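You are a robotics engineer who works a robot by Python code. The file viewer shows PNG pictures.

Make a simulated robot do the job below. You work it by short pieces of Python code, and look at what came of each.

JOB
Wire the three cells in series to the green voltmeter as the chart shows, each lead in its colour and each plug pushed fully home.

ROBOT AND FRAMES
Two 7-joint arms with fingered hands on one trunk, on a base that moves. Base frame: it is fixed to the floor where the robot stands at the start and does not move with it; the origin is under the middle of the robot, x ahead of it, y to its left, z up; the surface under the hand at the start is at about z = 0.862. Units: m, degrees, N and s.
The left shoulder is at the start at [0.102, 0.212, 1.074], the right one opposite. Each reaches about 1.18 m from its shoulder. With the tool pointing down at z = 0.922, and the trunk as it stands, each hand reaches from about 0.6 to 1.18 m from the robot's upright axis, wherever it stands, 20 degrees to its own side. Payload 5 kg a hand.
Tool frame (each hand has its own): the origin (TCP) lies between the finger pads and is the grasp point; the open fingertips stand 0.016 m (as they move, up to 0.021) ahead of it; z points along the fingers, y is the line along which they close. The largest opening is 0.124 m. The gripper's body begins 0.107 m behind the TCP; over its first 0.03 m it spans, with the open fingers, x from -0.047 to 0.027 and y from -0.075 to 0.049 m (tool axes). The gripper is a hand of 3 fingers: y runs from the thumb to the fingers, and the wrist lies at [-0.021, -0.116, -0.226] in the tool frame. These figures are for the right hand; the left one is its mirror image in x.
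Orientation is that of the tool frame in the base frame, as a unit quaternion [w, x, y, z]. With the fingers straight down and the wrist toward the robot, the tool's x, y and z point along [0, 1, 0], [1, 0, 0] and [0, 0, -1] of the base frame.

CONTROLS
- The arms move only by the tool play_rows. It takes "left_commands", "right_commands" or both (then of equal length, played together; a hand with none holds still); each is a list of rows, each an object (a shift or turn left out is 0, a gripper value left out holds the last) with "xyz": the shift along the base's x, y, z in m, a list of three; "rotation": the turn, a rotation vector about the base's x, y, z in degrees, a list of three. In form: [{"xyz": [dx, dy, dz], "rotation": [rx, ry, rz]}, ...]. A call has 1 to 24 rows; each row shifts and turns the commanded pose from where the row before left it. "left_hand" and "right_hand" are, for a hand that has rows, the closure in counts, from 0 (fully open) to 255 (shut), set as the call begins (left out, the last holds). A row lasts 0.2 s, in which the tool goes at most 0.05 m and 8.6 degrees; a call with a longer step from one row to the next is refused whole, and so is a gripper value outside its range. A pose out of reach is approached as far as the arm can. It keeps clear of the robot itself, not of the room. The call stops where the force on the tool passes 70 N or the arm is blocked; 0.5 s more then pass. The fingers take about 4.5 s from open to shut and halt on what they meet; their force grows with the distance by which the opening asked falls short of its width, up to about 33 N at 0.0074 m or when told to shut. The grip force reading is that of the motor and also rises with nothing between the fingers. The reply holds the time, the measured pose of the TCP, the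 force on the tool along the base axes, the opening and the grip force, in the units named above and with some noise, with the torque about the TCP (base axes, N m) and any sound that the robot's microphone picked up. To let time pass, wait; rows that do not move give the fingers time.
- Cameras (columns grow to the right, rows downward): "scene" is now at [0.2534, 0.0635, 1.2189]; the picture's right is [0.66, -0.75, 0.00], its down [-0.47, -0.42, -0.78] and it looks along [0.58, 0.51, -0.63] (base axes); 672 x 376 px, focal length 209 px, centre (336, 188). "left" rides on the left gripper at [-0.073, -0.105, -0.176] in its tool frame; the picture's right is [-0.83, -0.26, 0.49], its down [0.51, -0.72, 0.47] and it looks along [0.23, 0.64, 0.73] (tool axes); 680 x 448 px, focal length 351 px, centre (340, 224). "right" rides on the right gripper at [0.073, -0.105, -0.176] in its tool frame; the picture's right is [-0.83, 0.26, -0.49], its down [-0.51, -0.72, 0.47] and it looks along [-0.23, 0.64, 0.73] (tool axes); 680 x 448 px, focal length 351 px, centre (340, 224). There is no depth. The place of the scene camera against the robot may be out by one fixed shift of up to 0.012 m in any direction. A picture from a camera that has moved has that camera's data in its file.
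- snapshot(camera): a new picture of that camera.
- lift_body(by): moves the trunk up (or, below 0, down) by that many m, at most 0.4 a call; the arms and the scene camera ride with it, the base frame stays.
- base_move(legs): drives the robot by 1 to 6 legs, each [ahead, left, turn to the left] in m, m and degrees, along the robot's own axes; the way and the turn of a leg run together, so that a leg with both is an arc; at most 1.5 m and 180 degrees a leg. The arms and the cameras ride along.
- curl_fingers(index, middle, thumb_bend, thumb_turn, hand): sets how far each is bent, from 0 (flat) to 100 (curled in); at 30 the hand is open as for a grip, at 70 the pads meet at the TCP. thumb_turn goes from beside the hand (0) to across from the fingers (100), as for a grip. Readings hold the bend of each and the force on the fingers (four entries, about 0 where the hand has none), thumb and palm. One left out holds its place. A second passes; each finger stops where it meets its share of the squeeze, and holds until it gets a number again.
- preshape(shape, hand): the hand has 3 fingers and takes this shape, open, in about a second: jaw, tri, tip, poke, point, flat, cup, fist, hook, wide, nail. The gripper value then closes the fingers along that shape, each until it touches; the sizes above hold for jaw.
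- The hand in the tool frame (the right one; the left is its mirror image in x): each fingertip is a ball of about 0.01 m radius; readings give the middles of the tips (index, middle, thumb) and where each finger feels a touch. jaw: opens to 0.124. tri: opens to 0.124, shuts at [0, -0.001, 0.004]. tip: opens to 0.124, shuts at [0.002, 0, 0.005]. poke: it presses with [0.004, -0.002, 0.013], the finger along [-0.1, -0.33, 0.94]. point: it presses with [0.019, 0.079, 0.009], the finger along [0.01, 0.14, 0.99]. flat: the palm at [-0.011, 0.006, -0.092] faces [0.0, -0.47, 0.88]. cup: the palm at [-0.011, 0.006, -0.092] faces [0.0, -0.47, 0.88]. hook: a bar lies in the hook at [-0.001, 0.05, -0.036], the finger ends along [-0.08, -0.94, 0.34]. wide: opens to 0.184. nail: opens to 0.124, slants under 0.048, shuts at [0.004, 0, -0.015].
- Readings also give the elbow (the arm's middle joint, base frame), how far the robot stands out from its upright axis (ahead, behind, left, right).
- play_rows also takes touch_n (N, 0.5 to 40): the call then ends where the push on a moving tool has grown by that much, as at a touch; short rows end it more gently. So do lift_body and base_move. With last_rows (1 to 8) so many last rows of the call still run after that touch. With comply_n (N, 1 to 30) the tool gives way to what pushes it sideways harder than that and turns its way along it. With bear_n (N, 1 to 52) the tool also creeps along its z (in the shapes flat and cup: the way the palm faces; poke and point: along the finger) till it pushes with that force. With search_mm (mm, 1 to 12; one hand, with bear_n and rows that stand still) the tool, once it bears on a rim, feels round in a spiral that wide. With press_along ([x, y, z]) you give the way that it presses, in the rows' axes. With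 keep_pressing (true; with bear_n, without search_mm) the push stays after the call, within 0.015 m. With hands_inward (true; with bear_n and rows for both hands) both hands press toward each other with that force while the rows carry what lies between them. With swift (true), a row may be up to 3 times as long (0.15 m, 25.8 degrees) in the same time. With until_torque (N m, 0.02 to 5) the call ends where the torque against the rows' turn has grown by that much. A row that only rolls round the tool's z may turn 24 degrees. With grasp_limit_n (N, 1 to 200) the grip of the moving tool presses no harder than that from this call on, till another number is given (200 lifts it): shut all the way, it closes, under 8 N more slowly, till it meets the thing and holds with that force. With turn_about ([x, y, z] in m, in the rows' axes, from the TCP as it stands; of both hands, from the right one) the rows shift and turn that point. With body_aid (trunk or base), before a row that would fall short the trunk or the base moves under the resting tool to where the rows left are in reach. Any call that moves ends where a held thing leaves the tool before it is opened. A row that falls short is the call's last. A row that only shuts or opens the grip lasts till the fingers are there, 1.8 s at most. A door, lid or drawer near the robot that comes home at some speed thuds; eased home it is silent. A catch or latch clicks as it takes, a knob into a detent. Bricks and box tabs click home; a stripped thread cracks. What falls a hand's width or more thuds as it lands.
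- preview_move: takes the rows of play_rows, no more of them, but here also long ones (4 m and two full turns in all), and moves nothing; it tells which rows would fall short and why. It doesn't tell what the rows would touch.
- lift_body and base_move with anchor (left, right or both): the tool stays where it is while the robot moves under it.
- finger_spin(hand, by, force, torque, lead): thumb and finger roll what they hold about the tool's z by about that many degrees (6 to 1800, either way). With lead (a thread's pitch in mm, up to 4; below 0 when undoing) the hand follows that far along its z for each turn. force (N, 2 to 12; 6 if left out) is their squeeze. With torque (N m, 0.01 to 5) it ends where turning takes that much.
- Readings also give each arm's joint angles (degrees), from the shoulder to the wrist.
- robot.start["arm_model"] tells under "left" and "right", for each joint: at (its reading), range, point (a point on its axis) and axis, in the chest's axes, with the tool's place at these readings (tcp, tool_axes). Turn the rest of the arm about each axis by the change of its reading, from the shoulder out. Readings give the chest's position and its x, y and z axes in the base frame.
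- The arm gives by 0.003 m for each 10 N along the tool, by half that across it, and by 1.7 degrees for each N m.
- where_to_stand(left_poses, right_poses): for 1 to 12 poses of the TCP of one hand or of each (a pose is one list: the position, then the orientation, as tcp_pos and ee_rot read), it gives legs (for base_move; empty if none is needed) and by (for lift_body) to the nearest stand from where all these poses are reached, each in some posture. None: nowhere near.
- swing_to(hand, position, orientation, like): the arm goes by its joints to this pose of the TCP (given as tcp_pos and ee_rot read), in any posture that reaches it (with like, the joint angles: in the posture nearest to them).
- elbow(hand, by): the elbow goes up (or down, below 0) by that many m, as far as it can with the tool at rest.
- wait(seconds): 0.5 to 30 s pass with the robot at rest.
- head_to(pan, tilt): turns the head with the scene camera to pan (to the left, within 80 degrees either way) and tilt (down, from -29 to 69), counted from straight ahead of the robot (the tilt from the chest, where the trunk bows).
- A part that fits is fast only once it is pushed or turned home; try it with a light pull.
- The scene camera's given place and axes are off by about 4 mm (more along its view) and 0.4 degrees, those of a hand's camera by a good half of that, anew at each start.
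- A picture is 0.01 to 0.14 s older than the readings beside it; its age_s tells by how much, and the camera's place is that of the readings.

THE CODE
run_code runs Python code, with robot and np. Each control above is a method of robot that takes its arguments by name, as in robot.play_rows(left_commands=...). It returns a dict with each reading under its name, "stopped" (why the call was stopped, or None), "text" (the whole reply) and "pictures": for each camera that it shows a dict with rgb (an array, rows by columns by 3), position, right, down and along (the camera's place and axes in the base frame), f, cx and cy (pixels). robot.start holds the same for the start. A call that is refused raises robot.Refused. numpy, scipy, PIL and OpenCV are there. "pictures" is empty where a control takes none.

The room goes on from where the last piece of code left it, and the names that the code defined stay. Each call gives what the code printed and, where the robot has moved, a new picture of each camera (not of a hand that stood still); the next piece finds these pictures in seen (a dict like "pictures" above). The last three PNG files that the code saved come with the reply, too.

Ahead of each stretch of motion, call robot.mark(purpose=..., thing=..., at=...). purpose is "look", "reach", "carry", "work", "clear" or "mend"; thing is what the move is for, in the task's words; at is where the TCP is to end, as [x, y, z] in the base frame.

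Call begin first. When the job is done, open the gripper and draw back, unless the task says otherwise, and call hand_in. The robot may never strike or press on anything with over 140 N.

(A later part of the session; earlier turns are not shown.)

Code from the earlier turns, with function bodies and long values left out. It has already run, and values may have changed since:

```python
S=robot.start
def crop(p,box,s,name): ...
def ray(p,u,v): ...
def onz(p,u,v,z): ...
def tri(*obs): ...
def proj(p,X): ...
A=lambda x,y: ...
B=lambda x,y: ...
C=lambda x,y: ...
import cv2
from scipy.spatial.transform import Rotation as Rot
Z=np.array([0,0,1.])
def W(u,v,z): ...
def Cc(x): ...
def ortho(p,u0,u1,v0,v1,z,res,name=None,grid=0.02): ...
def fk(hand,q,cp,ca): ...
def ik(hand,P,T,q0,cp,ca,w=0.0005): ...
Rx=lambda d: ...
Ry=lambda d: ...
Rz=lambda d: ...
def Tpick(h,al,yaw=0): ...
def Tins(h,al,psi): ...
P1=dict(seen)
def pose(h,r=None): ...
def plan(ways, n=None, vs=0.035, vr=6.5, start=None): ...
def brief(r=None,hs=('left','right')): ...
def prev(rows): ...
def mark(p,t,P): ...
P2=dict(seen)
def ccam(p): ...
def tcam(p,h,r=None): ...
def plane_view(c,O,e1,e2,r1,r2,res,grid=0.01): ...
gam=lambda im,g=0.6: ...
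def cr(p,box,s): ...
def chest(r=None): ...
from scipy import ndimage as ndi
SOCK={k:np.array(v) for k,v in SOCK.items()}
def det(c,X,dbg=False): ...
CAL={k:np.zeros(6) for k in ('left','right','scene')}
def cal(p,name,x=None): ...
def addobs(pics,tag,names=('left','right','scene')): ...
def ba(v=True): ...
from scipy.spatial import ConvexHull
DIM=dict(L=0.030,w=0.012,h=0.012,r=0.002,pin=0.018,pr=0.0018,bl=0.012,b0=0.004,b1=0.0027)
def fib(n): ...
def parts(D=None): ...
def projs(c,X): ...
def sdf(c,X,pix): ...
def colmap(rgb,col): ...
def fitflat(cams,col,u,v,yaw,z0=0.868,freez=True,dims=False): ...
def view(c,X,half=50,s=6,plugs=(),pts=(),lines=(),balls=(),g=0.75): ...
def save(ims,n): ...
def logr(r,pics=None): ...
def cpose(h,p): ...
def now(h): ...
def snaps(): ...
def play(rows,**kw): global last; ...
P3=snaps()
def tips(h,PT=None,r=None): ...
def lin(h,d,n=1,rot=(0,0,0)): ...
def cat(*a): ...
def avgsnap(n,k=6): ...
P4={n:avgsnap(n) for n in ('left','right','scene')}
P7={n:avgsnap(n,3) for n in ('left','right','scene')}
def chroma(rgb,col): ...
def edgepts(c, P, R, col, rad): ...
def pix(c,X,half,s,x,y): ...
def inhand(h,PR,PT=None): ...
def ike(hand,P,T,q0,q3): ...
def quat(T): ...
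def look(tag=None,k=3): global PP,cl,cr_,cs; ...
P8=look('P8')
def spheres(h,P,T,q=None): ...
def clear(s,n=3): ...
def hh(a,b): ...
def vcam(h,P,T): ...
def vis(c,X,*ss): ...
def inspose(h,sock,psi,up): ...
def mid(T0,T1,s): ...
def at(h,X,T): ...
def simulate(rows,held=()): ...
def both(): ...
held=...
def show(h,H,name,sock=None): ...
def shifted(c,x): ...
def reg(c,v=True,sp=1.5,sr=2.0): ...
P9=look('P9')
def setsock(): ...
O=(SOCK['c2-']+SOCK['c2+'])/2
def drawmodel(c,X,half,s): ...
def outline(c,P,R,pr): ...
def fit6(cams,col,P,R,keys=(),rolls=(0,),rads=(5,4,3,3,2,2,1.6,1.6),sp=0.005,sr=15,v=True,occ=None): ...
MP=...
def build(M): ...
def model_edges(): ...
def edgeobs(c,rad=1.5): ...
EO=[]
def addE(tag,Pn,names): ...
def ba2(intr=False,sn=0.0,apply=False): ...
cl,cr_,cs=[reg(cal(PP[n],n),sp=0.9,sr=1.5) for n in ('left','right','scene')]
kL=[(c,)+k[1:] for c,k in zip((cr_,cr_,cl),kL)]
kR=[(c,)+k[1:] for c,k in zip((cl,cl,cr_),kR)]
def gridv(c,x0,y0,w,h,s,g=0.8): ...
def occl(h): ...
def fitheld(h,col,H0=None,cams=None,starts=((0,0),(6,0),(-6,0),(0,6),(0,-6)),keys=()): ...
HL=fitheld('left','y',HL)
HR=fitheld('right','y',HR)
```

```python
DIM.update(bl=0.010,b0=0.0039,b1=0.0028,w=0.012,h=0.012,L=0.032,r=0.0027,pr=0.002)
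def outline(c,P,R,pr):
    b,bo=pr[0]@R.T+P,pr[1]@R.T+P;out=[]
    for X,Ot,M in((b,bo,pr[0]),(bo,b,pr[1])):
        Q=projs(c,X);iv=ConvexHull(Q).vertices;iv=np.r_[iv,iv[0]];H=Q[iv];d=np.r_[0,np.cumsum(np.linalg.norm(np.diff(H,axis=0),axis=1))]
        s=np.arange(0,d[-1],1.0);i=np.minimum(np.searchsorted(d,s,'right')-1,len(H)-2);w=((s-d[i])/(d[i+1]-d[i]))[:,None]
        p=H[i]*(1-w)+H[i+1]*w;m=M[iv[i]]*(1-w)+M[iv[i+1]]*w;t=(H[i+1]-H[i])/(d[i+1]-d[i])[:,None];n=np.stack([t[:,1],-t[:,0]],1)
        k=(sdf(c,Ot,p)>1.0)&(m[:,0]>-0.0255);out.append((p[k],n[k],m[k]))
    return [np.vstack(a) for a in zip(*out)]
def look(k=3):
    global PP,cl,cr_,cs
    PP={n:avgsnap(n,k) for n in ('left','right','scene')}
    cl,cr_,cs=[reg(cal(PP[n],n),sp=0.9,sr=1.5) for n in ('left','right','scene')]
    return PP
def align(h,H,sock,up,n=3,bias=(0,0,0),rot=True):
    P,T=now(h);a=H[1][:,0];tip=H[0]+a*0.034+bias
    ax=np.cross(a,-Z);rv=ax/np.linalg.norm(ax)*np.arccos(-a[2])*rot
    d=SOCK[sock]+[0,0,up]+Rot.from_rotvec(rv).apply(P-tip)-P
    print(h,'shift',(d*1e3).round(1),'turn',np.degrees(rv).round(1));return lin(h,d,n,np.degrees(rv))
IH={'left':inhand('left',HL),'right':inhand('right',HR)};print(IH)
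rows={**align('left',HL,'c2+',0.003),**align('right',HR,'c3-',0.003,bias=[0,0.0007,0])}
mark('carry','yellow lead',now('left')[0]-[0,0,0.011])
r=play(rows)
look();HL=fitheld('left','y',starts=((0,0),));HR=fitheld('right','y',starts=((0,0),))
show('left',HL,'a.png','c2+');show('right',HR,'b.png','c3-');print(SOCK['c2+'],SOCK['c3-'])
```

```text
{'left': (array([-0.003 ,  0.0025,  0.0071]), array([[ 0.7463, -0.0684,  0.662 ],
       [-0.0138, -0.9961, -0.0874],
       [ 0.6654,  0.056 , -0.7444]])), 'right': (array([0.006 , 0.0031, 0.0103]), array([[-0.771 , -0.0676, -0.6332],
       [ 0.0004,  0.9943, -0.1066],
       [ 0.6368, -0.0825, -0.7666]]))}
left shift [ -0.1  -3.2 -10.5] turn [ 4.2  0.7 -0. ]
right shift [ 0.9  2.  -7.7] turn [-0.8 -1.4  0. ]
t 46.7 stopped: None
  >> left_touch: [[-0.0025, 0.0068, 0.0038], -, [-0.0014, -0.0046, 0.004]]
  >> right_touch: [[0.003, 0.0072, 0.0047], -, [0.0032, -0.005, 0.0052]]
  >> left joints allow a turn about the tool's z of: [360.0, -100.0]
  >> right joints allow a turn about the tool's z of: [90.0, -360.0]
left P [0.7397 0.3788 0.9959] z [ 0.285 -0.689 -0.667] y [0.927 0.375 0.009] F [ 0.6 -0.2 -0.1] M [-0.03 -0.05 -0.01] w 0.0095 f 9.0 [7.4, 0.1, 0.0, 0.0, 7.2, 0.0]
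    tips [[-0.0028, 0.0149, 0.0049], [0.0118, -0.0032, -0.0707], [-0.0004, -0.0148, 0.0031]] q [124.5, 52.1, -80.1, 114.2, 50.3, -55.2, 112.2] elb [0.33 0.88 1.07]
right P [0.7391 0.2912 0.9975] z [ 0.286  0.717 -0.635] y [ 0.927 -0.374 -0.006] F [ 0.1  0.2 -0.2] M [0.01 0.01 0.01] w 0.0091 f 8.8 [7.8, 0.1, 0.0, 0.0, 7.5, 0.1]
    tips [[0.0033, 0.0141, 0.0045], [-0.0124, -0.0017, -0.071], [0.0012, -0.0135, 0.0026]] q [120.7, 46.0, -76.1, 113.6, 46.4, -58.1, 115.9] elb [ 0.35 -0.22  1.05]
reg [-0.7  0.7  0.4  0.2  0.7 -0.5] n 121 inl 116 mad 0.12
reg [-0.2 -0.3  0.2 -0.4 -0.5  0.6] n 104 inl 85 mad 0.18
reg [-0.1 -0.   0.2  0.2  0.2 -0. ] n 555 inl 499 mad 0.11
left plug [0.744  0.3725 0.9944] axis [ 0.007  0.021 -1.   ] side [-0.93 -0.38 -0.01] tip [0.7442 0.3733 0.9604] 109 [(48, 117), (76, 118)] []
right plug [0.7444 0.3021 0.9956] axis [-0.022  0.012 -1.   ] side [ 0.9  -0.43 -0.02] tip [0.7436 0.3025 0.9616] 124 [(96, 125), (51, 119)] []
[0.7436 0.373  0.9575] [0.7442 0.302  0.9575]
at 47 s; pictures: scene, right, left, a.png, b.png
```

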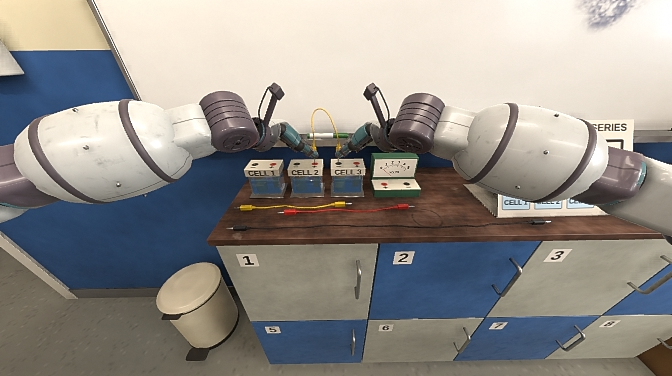

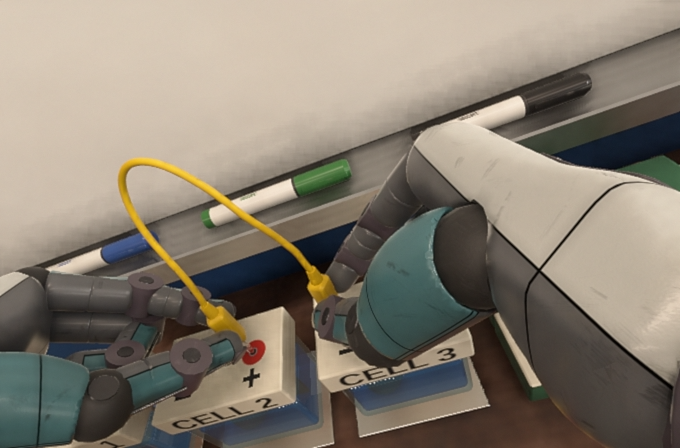

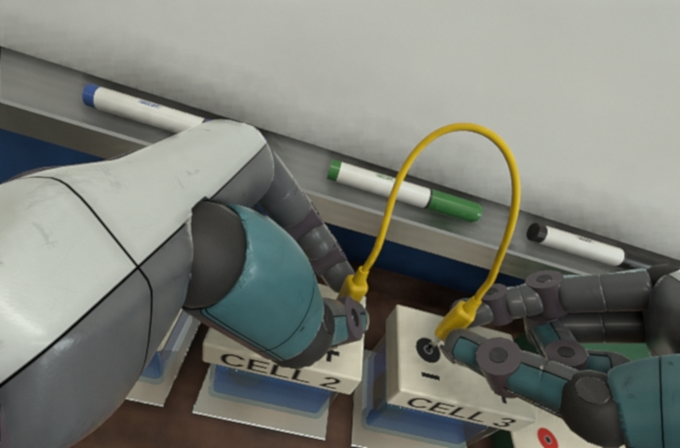

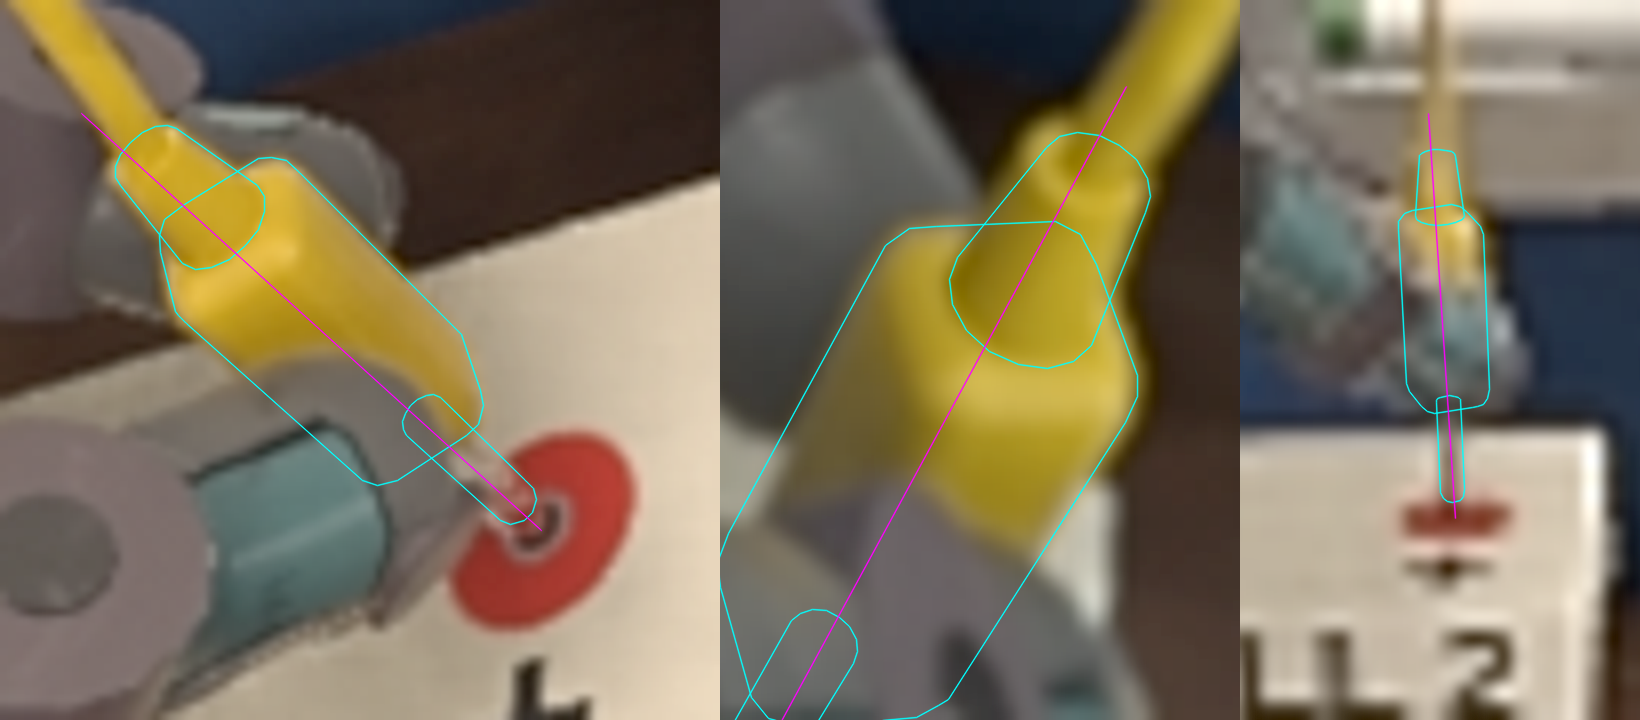

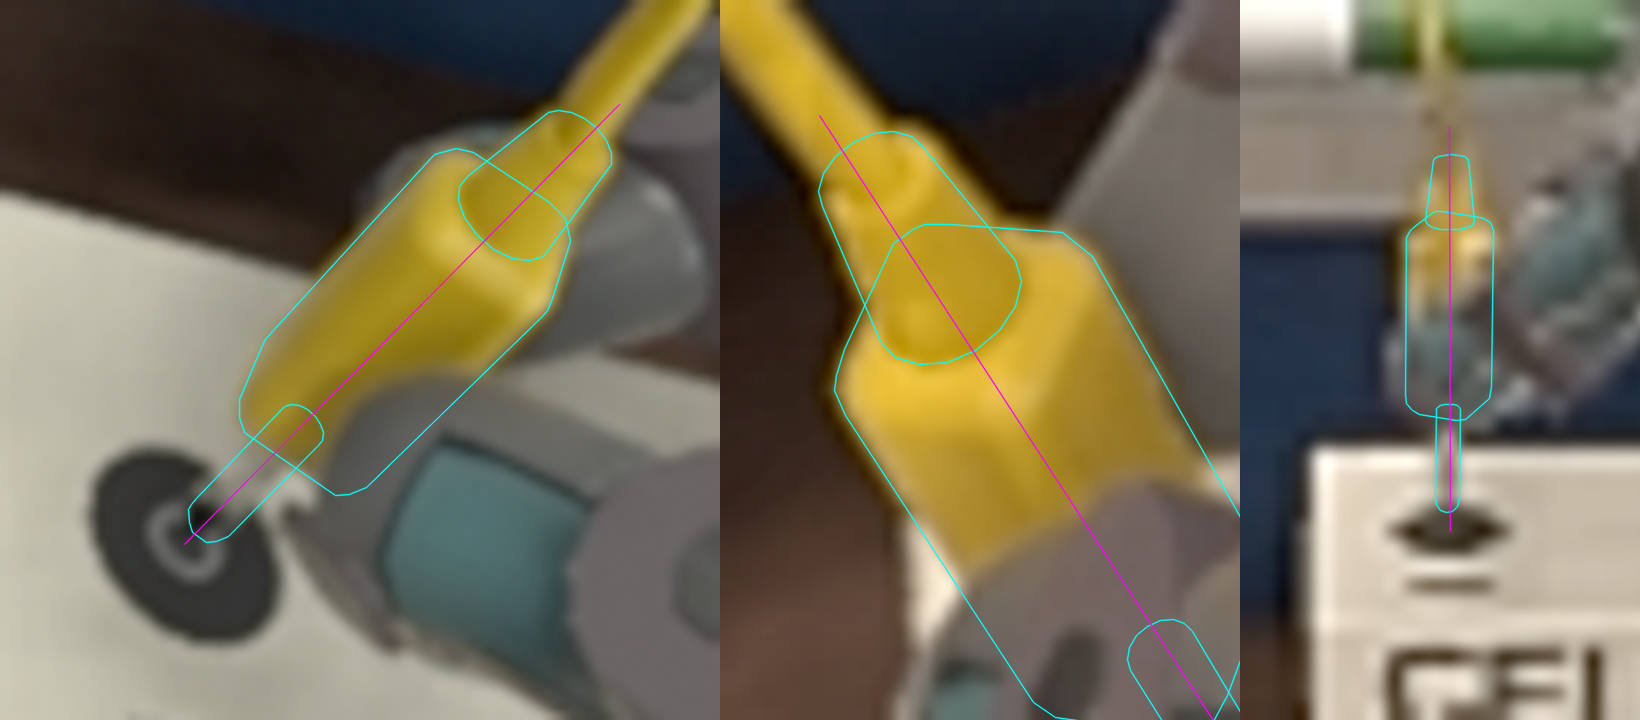

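```python
IH={'left':inhand('left',HL),'right':inhand('right',HR)}
mark('work','yellow plug into cell 2 plus',now('left')[0]-[0,0,0.021])
r=play(cat(lin('left',[-0.0006,-0.0001,-0.001],1),lin('left',[0,0,-0.020],10)),touch_n=5)
look();HL=fitheld('left','y',starts=((0,0),));show('left',HL,'a.png','c2+');print(inhand('left',HL)[0],IH['left'][0])
```

```text
t 48.2 stopped: stopped in row 5 (left hand): the force on the tool changed by as much as was asked; the commanded pose now lies on the row's line, as far along as the tool got
  >> left_touch: [[-0.0031, 0.0072, 0.0039], -, [-0.0014, -0.0049, 0.003]]
  >> right_touch: [[0.0026, 0.0071, 0.0057], -, [0.0025, -0.0046, 0.0046]]
  >> left joints allow a turn about the tool's z of: [360.0, -100.0]
  >> stopped in row 5 (left hand): the force on the tool changed by as much as was asked; the commanded pose now lies on the row's line, as far along as the tool got
left P [0.7394 0.3789 0.9925] z [ 0.285 -0.689 -0.667] y [0.927 0.375 0.009] F [0.2 0.2 0. ] M [-0.04  0.    0.02] w 0.0105 f 15.2 [12.7, 0.0, 0.0, 0.0, 12.8, 0.0]
    tips [[-0.0027, 0.0125, 0.0059], [0.0118, -0.0032, -0.0707], [0.0001, -0.0126, 0.0027]] q [123.9, 52.1, -79.8, 114.3, 49.9, -55.2, 112.3] elb [0.33 0.87 1.07]
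reg [ 0.3  0.2 -1.6  1.2  1.1 -2. ] n 133 inl 123 mad 0.16
reg [-0.5 -0.7  0.5 -0.  -0.4  1. ] n 92 inl 69 mad 0.21
reg [-0.   0.1  0.1  0.2  0.2 -0.1] n 551 inl 499 mad 0.11
left plug [0.7422 0.3726 0.991 ] axis [ 0.073  0.033 -0.997] side [-0.95 -0.3  -0.08] tip [0.7447 0.3737 0.9571] 92 [(32, 110), (69, 112)] []
[-0.0023  0.0014  0.0072] [-0.0032  0.0021  0.0062]
at 49 s; pictures: scene, left, a.png
```

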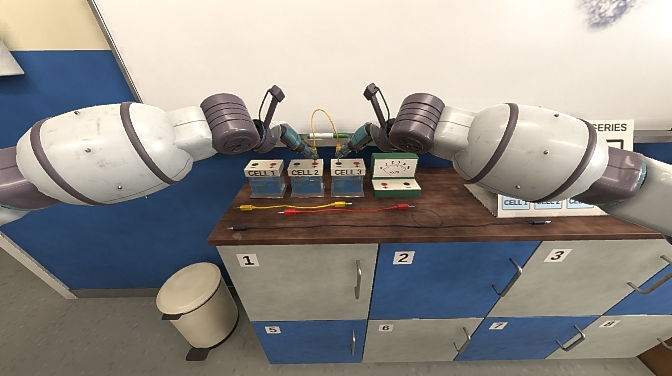

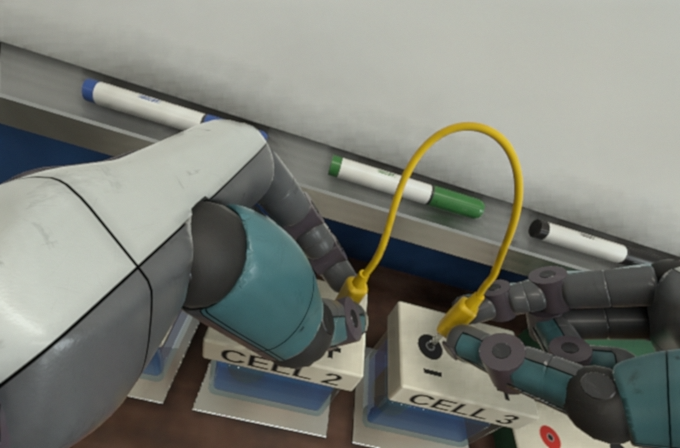

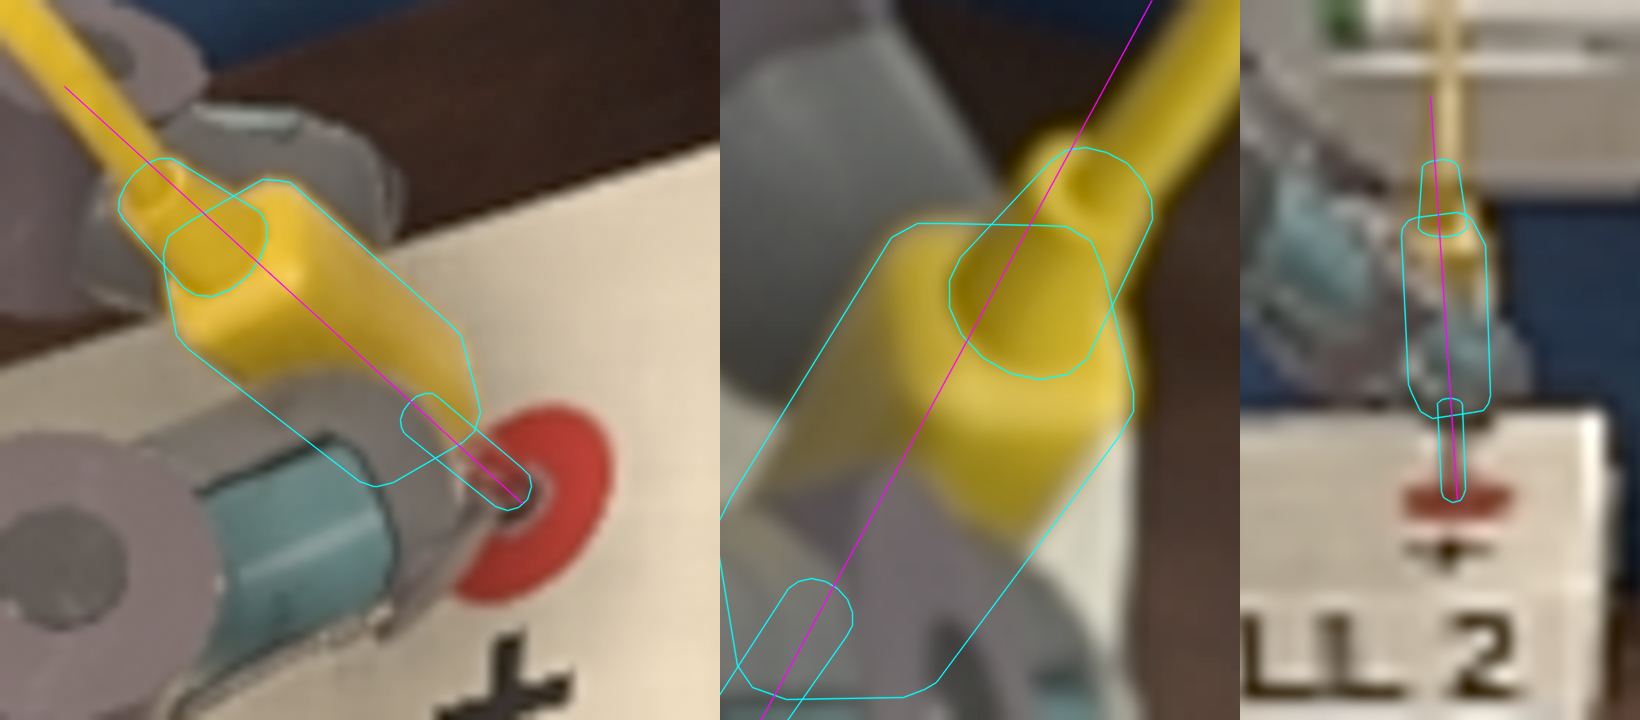

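```python
X=SOCK['c2+']
save([view(cr_,X+[0,0,0.004],22,18,g=0.9),view(cs,X+[0,0,0.008],11,36,g=0.9)],'a.png')
H2=fit6([cr_,cs],'y',*HL,rads=(2,2,1.6,1.6),occ=occl('left'))
H2=fit6([cr_],'y',*held('left'),rads=(4,3,2,2,1.6,1.6),occ=occl('left'),sp=0.0007)
H2=fit6([cl],'y',*held('left'),rads=(4,3,2,2,1.6,1.6),occ=occl('left'),sp=0.0007)
print(held('left')[0],held('left')[1][:,0])
```

```text
plug [0.7417 0.3721 0.9915] axis [ 0.086  0.046 -0.995] side [-0.95 -0.3  -0.1 ] tip [0.7446 0.3737 0.9577] 68 [(69, 112), (6, 27)] []
plug [0.7427 0.3726 0.992 ] axis [ 0.085  0.035 -0.996] side [-0.89 -0.44 -0.09] tip [0.7456 0.3738 0.9582] 52 [(58, 112)] []
plug [0.7427 0.3727 0.9923] axis [ 0.082  0.032 -0.996] side [-0.98 -0.19 -0.09] tip [0.7455 0.3738 0.9584] 35 [(41, 110)] []
[0.7428 0.3729 0.9923] [ 0.0062  0.0194 -0.9998]
at 49 s; pictures: a.png
```

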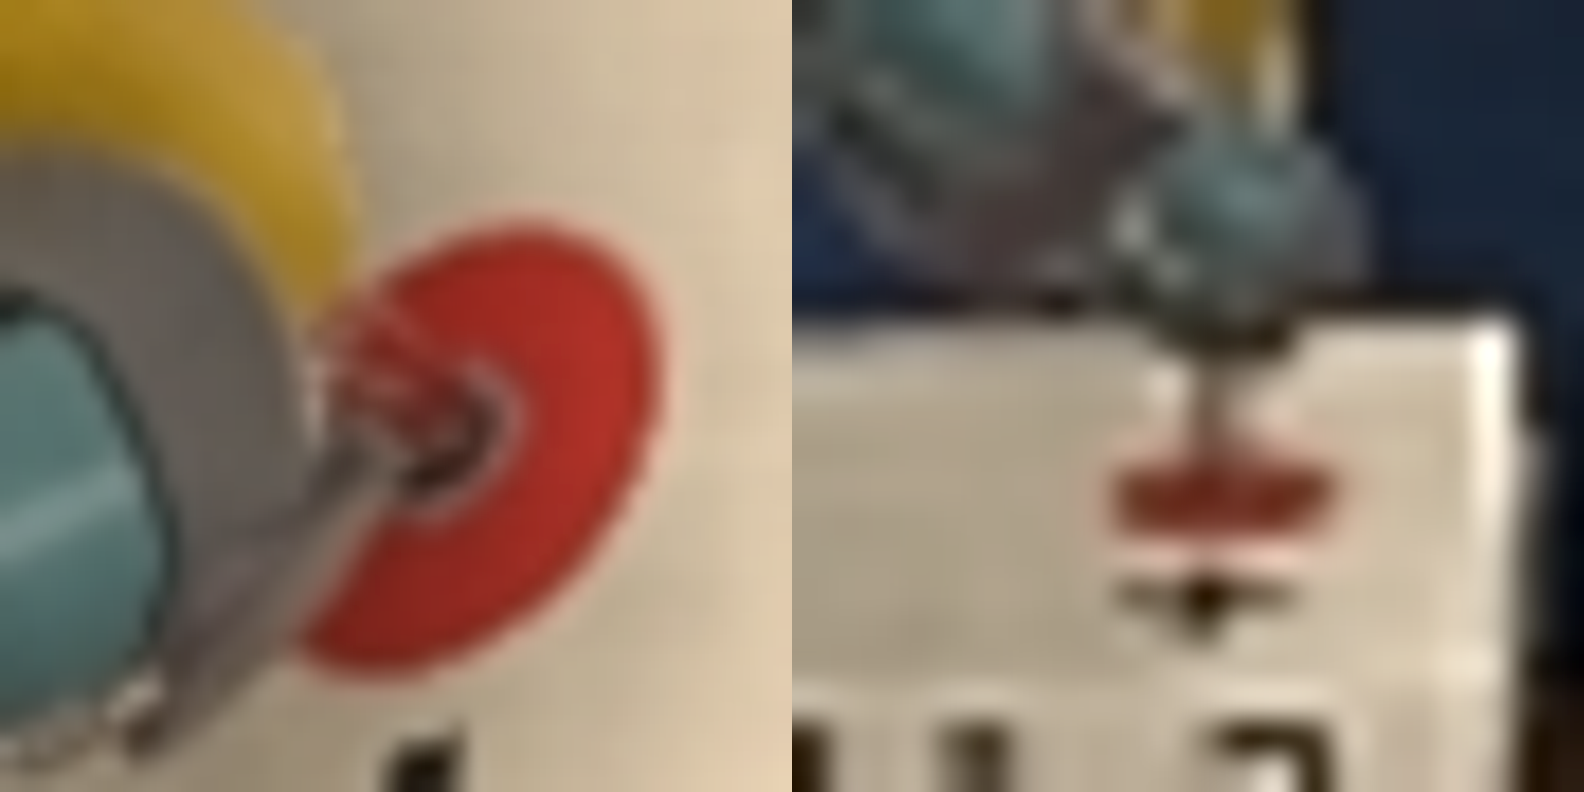

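```python
HL=(np.array([0.7421,0.3725,0.9915]),H2[1]);IH['left']=inhand('left',HL)
r=play(align('left',HL,'c2+',0.0012,n=2))
look();HL=fitheld('left','y',starts=((0,0),));show('left',HL,'a.png','c2+');print(SOCK['c2+'])
save([view(cr_,X+[0,0,0.004],22,18,g=0.9),view(cs,X+[0,0,0.008],11,36,g=0.9)],'b.png')
```

```text
left shift [1.7 0.5 1.3] turn [-1.8  4.7  0. ]
t 49.8 stopped: None
  >> left_touch: [[-0.002, 0.0059, 0.0039], -, [-0.0015, -0.0055, 0.003]]
  >> right_touch: [[0.0027, 0.0066, 0.0052], -, [0.0034, -0.0052, 0.0052]]
  >> left joints allow a turn about the tool's z of: [50.0, -100.0]
left P [0.7398 0.3793 0.9935] z [ 0.234 -0.71  -0.664] y [ 0.924  0.376 -0.076] F [-0.8  0.3 -0.2] M [ 0.01 -0.   -0.01] w 0.0107 f 9.0 [7.2, 0.1, 0.0, 0.0, 7.1, 0.0]
    tips [[-0.0028, 0.0141, 0.004], [0.0118, -0.0032, -0.0707], [0.0001, -0.0142, 0.0032]] q [124.5, 51.6, -79.2, 112.2, 56.4, -55.9, 110.5] elb [0.34 0.87 1.07]
reg [-1.1  0.7 -0.1  0.8 -0.3  1.5] n 128 inl 119 mad 0.18
reg [-0.4 -0.3  0.2 -1.1 -0.6  0.4] n 116 inl 100 mad 0.18
reg [-0.   0.   0.1  0.2  0.2 -0.1] n 550 inl 505 mad 0.1
left plug [0.7443 0.3732 0.9919] axis [ 0.019  0.013 -1.   ] side [-0.93 -0.37 -0.02] tip [0.7449 0.3737 0.9579] 100 [(38, 108), (76, 117)] []
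[0.7436 0.373  0.9575]
at 50 s; pictures: scene, left, a.png, b.png
```

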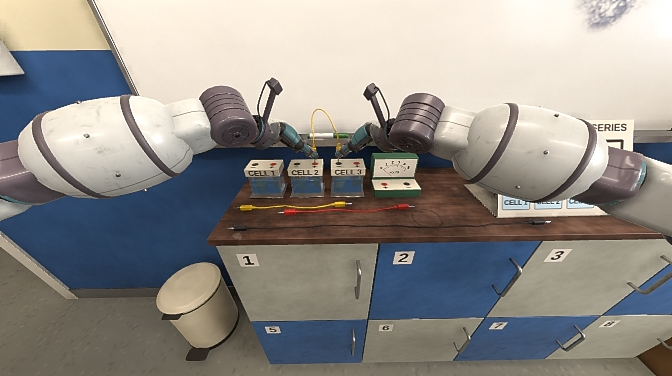

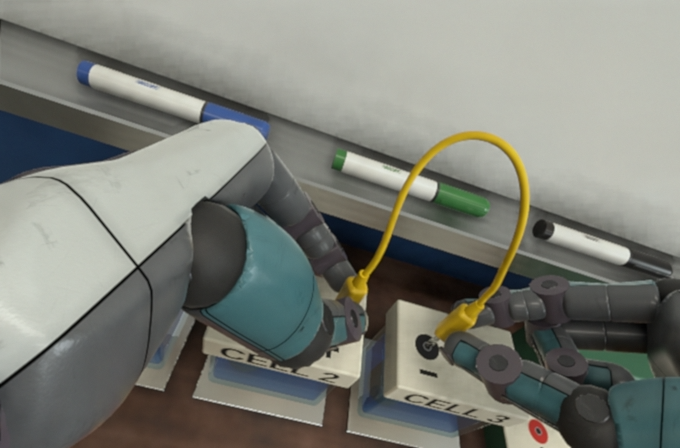

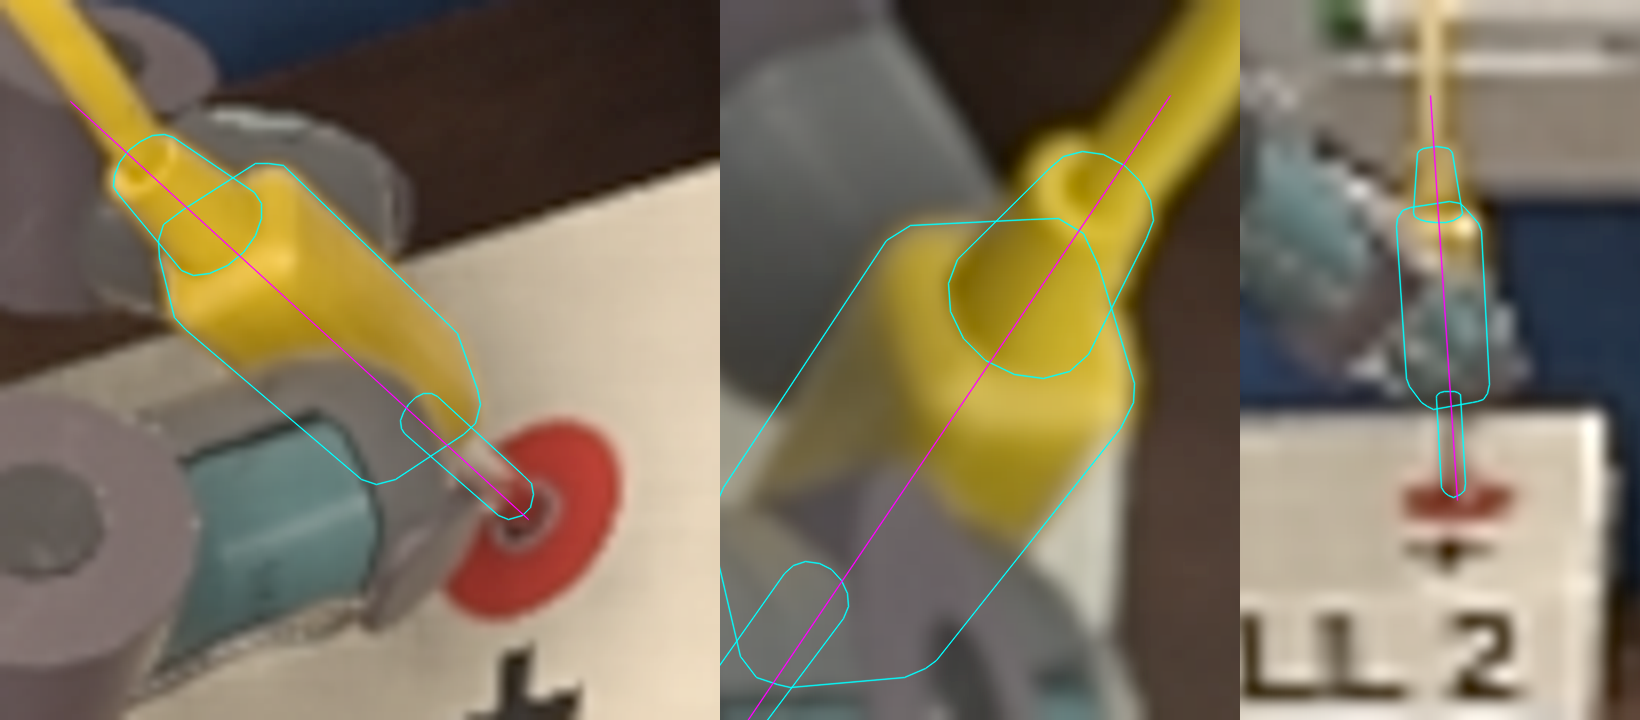

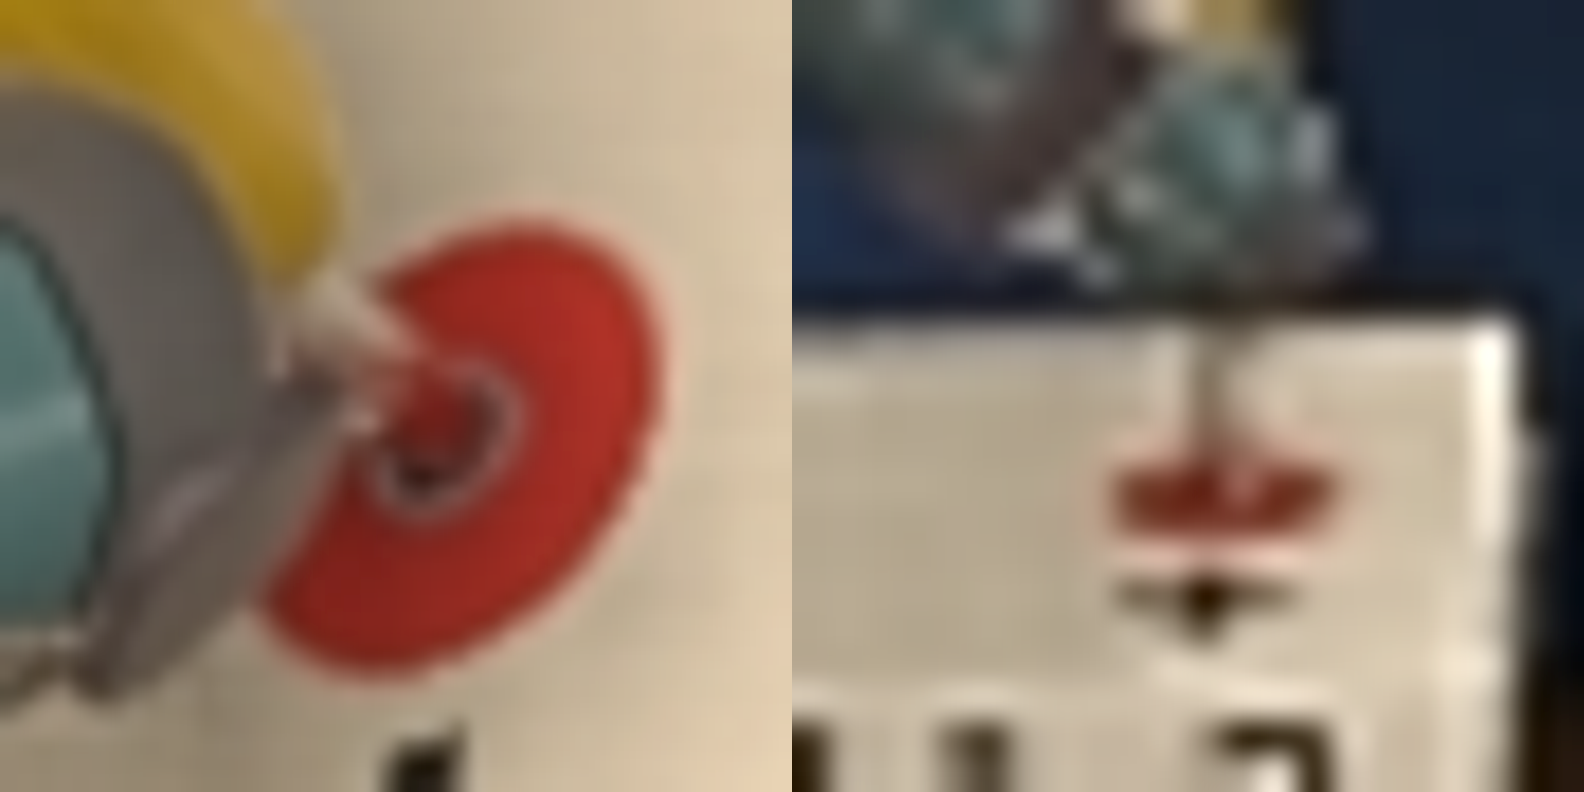

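```python
IH['left']=inhand('left',HL)
r=play(cat(lin('left',[-0.0008,-0.0002,0],1),lin('left',[0,0,0],5)),bear_n=4,press_along=[0,0,-1])
look();HL=fitheld('left','y',starts=((0,0),));show('left',HL,'a.png','c2+');print(SOCK['c2+'])
save([view(cr_,X+[0,0,0.004],22,18,g=0.9),view(cs,X+[0,0,0.008],11,36,g=0.9)],'b.png')
```

```text
t 51.6 stopped: None
  >> left_mean force: [0.3, 0.68, 1.46]
  >> left_touch: [[-0.0019, 0.0067, 0.0054], -, [-0.0009, -0.0042, 0.0034]]
  >> right_mean force: [-0.04, 0.21, -0.05]
  >> right_touch: [[0.0027, 0.0069, 0.0049], -, [0.0025, -0.0044, 0.0049]]
  >> left joints allow a turn about the tool's z of: [50.0, -100.0]
left P [0.7398 0.3795 0.9872] z [ 0.235 -0.711 -0.663] y [ 0.924  0.376 -0.075] F [1.8 0.4 2. ] M [-0.   -0.06 -0.02] w 0.0103 f 19.8 [15.4, 0.0, 0.0, 0.1, 14.4, 0.1]
    tips [[-0.0028, 0.0129, 0.0053], [0.0118, -0.0032, -0.0707], [-0.0003, -0.0128, 0.0032]] q [123.9, 51.7, -79.3, 112.4, 55.6, -55.6, 110.8] elb [0.33 0.87 1.07]
reg [-0.4  0.8 -0.1  2.  -1.  -0.4] n 122 inl 118 mad 0.18
reg [-0.6 -0.6  0.4  0.2 -0.3  0.7] n 84 inl 64 mad 0.21
reg [ 0.  -0.   0.   0.3  0.1 -0.1] n 537 inl 491 mad 0.1
left plug [0.744  0.3734 0.9855] axis [ 0.021  0.021 -1.   ] side [-0.94 -0.33 -0.03] tip [0.7447 0.3741 0.9515] 94 [(32, 109), (69, 111)] []
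[0.7436 0.373  0.9575]
at 52 s; pictures: scene, left, a.png, b.png
```

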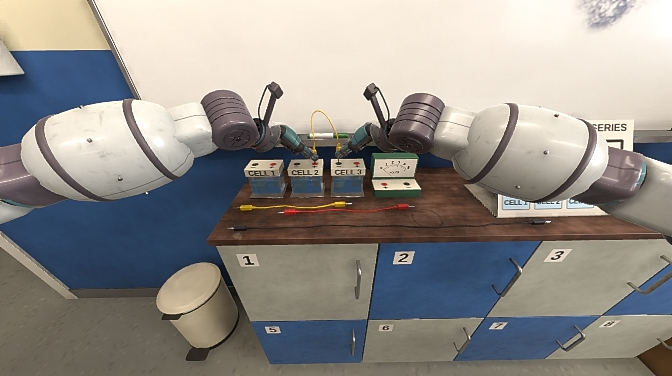

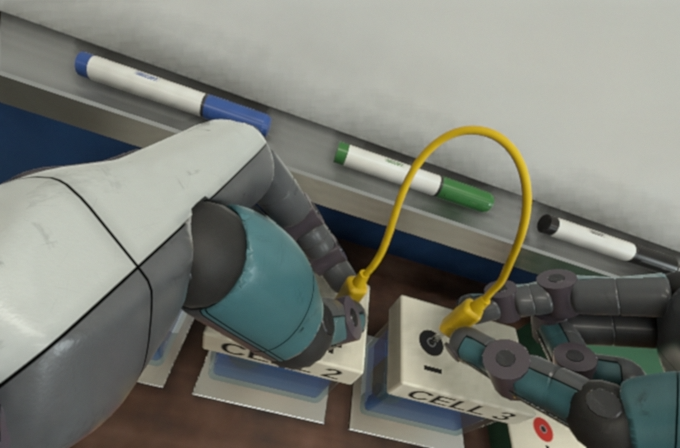

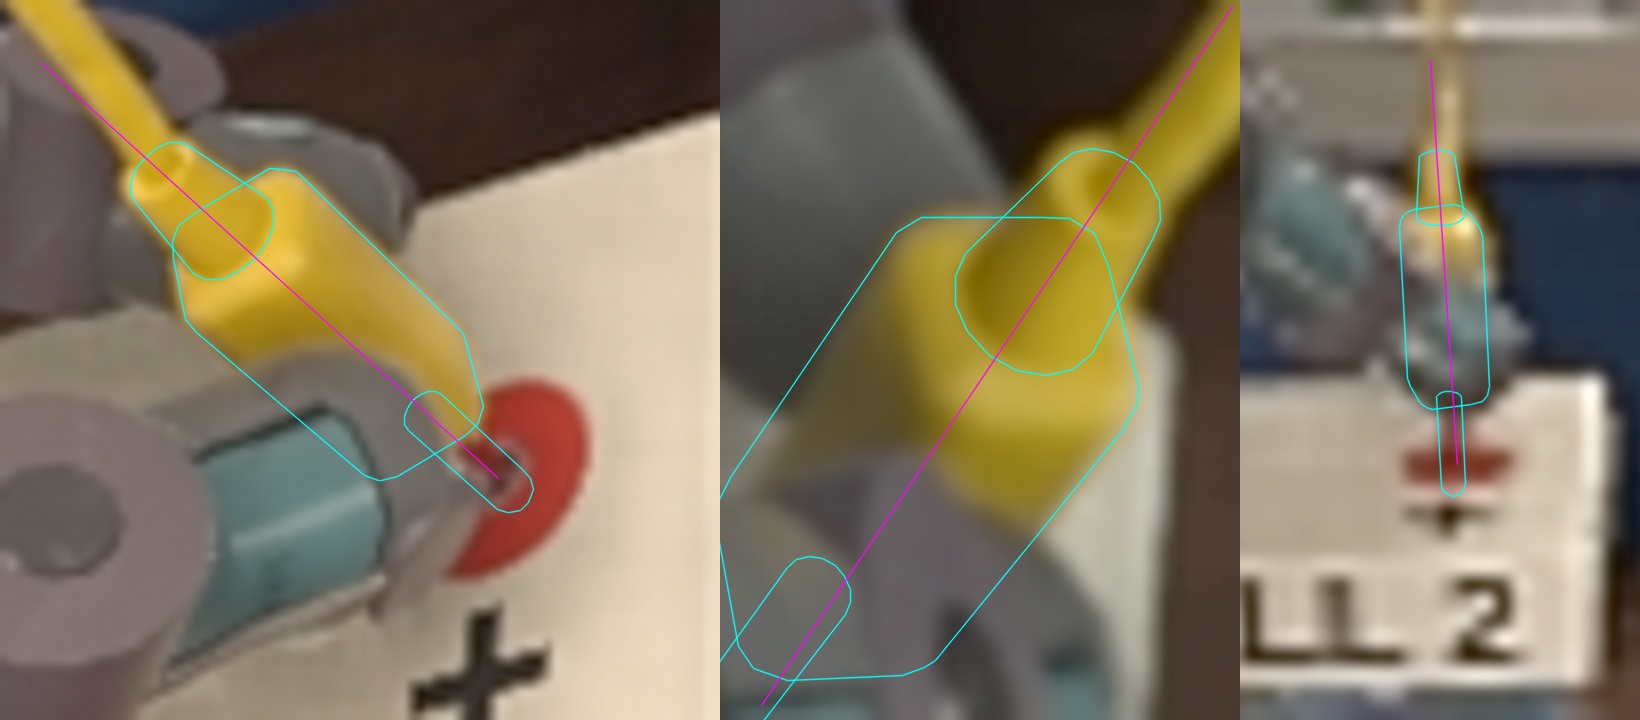

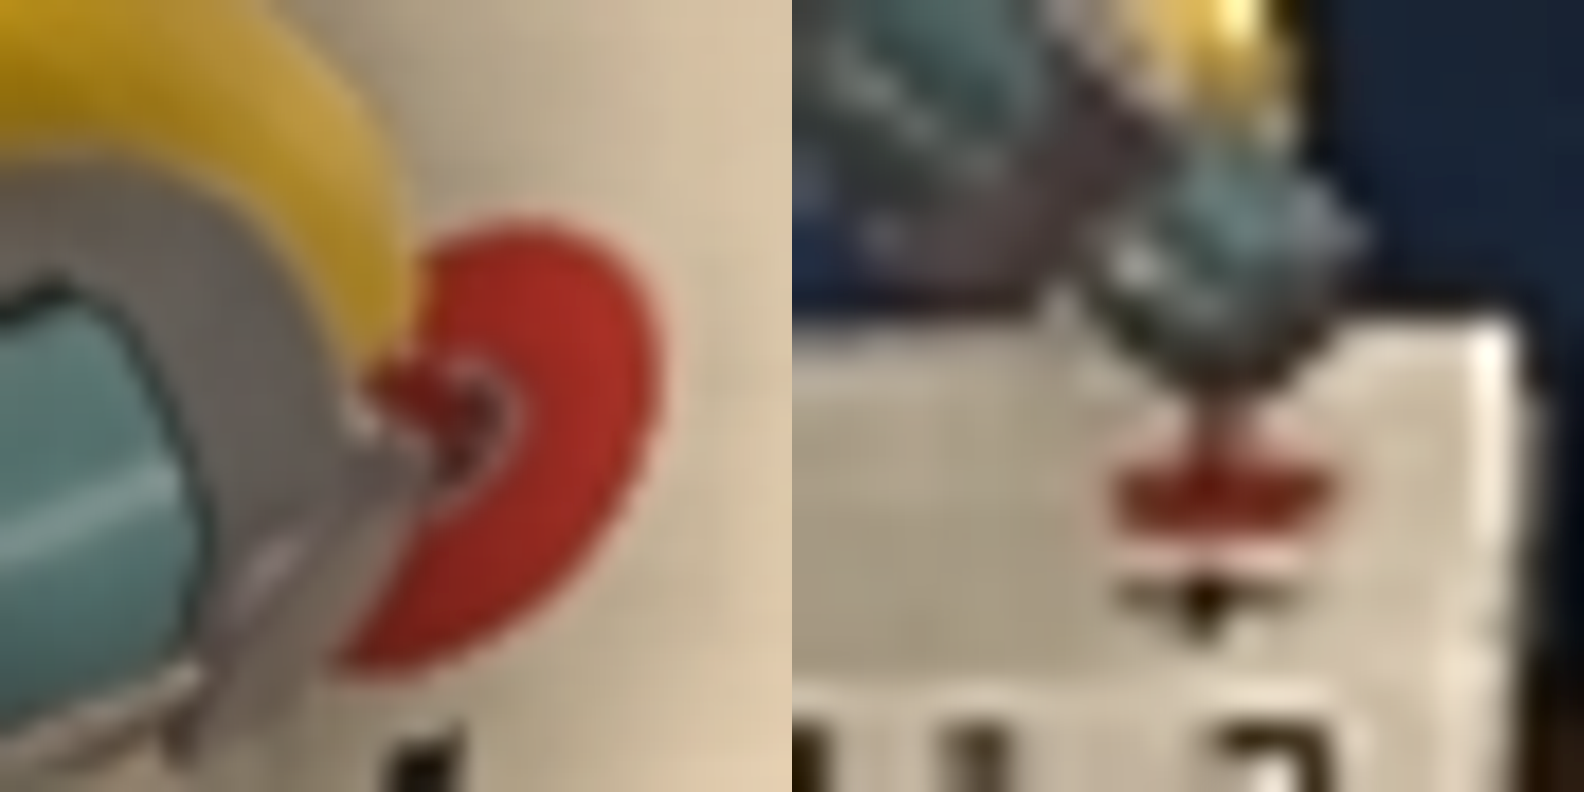

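```python
r=play(cat(lin('left',[0.0004,0,0],1),lin('left',[0,0,0],9)),bear_n=12,press_along=[0,0,-1])
look();HL=fitheld('left','y',starts=((0,0),));show('left',HL,'a.png','c2+');print(SOCK['c2+'],tips('left'))
save([view(cr_,X+[0,0,0.004],22,18,g=0.9),view(cs,X+[0,0,0.008],11,36,g=0.9)],'b.png')
```

```text
t 54.0 stopped: None
  >> left_mean force: [0.6, 1.21, 7.19]
  >> left_touch: [[-0.0021, 0.0071, 0.005], -, [-0.0012, -0.0049, 0.0035]]
  >> right_mean force: [0.07, -0.15, -0.14]
  >> right_touch: [[0.003, 0.0069, 0.0048], -, [0.0034, -0.0052, 0.0049]]
  >> left joints allow a turn about the tool's z of: [50.0, -100.0]
  >> heard: snap
left P [0.7393 0.3784 0.9762] z [ 0.236 -0.71  -0.664] y [ 0.924  0.375 -0.073] F [1.  1.1 8.5] M [-0.02 -0.05  0.01] w 0.0093 f 20.6 [19.3, 0.0, 0.1, 0.0, 18.1, 0.1]
    tips [[-0.0028, 0.0129, 0.0053], [0.0118, -0.0032, -0.0707], [-0.0003, -0.0128, 0.0032]] q [122.6, 51.8, -79.2, 112.6, 54.1, -54.9, 111.3] elb [0.33 0.87 1.06]
reg [-0.7 -0.7 -0.3  1.5  0.2  0.2] n 132 inl 125 mad 0.19
reg [-0.8 -0.4  0.1  0.4 -0.2  0.4] n 58 inl 51 mad 0.19
reg [-0.   0.   0.2  0.2  0.1 -0.2] n 469 inl 449 mad 0.11
left plug [0.744  0.3733 0.9745] axis [ 0.019  0.01  -1.   ] side [-0.93 -0.37 -0.02] tip [0.7446 0.3737 0.9405] 98 [(35, 109), (73, 108)] []
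[0.7436 0.373  0.9575] [[0.7539 0.3789 0.974 ]
 [0.7167 0.4357 1.0146]
 [0.7289 0.3723 0.9754]]
at 54 s; pictures: scene, left, a.png, b.png
```

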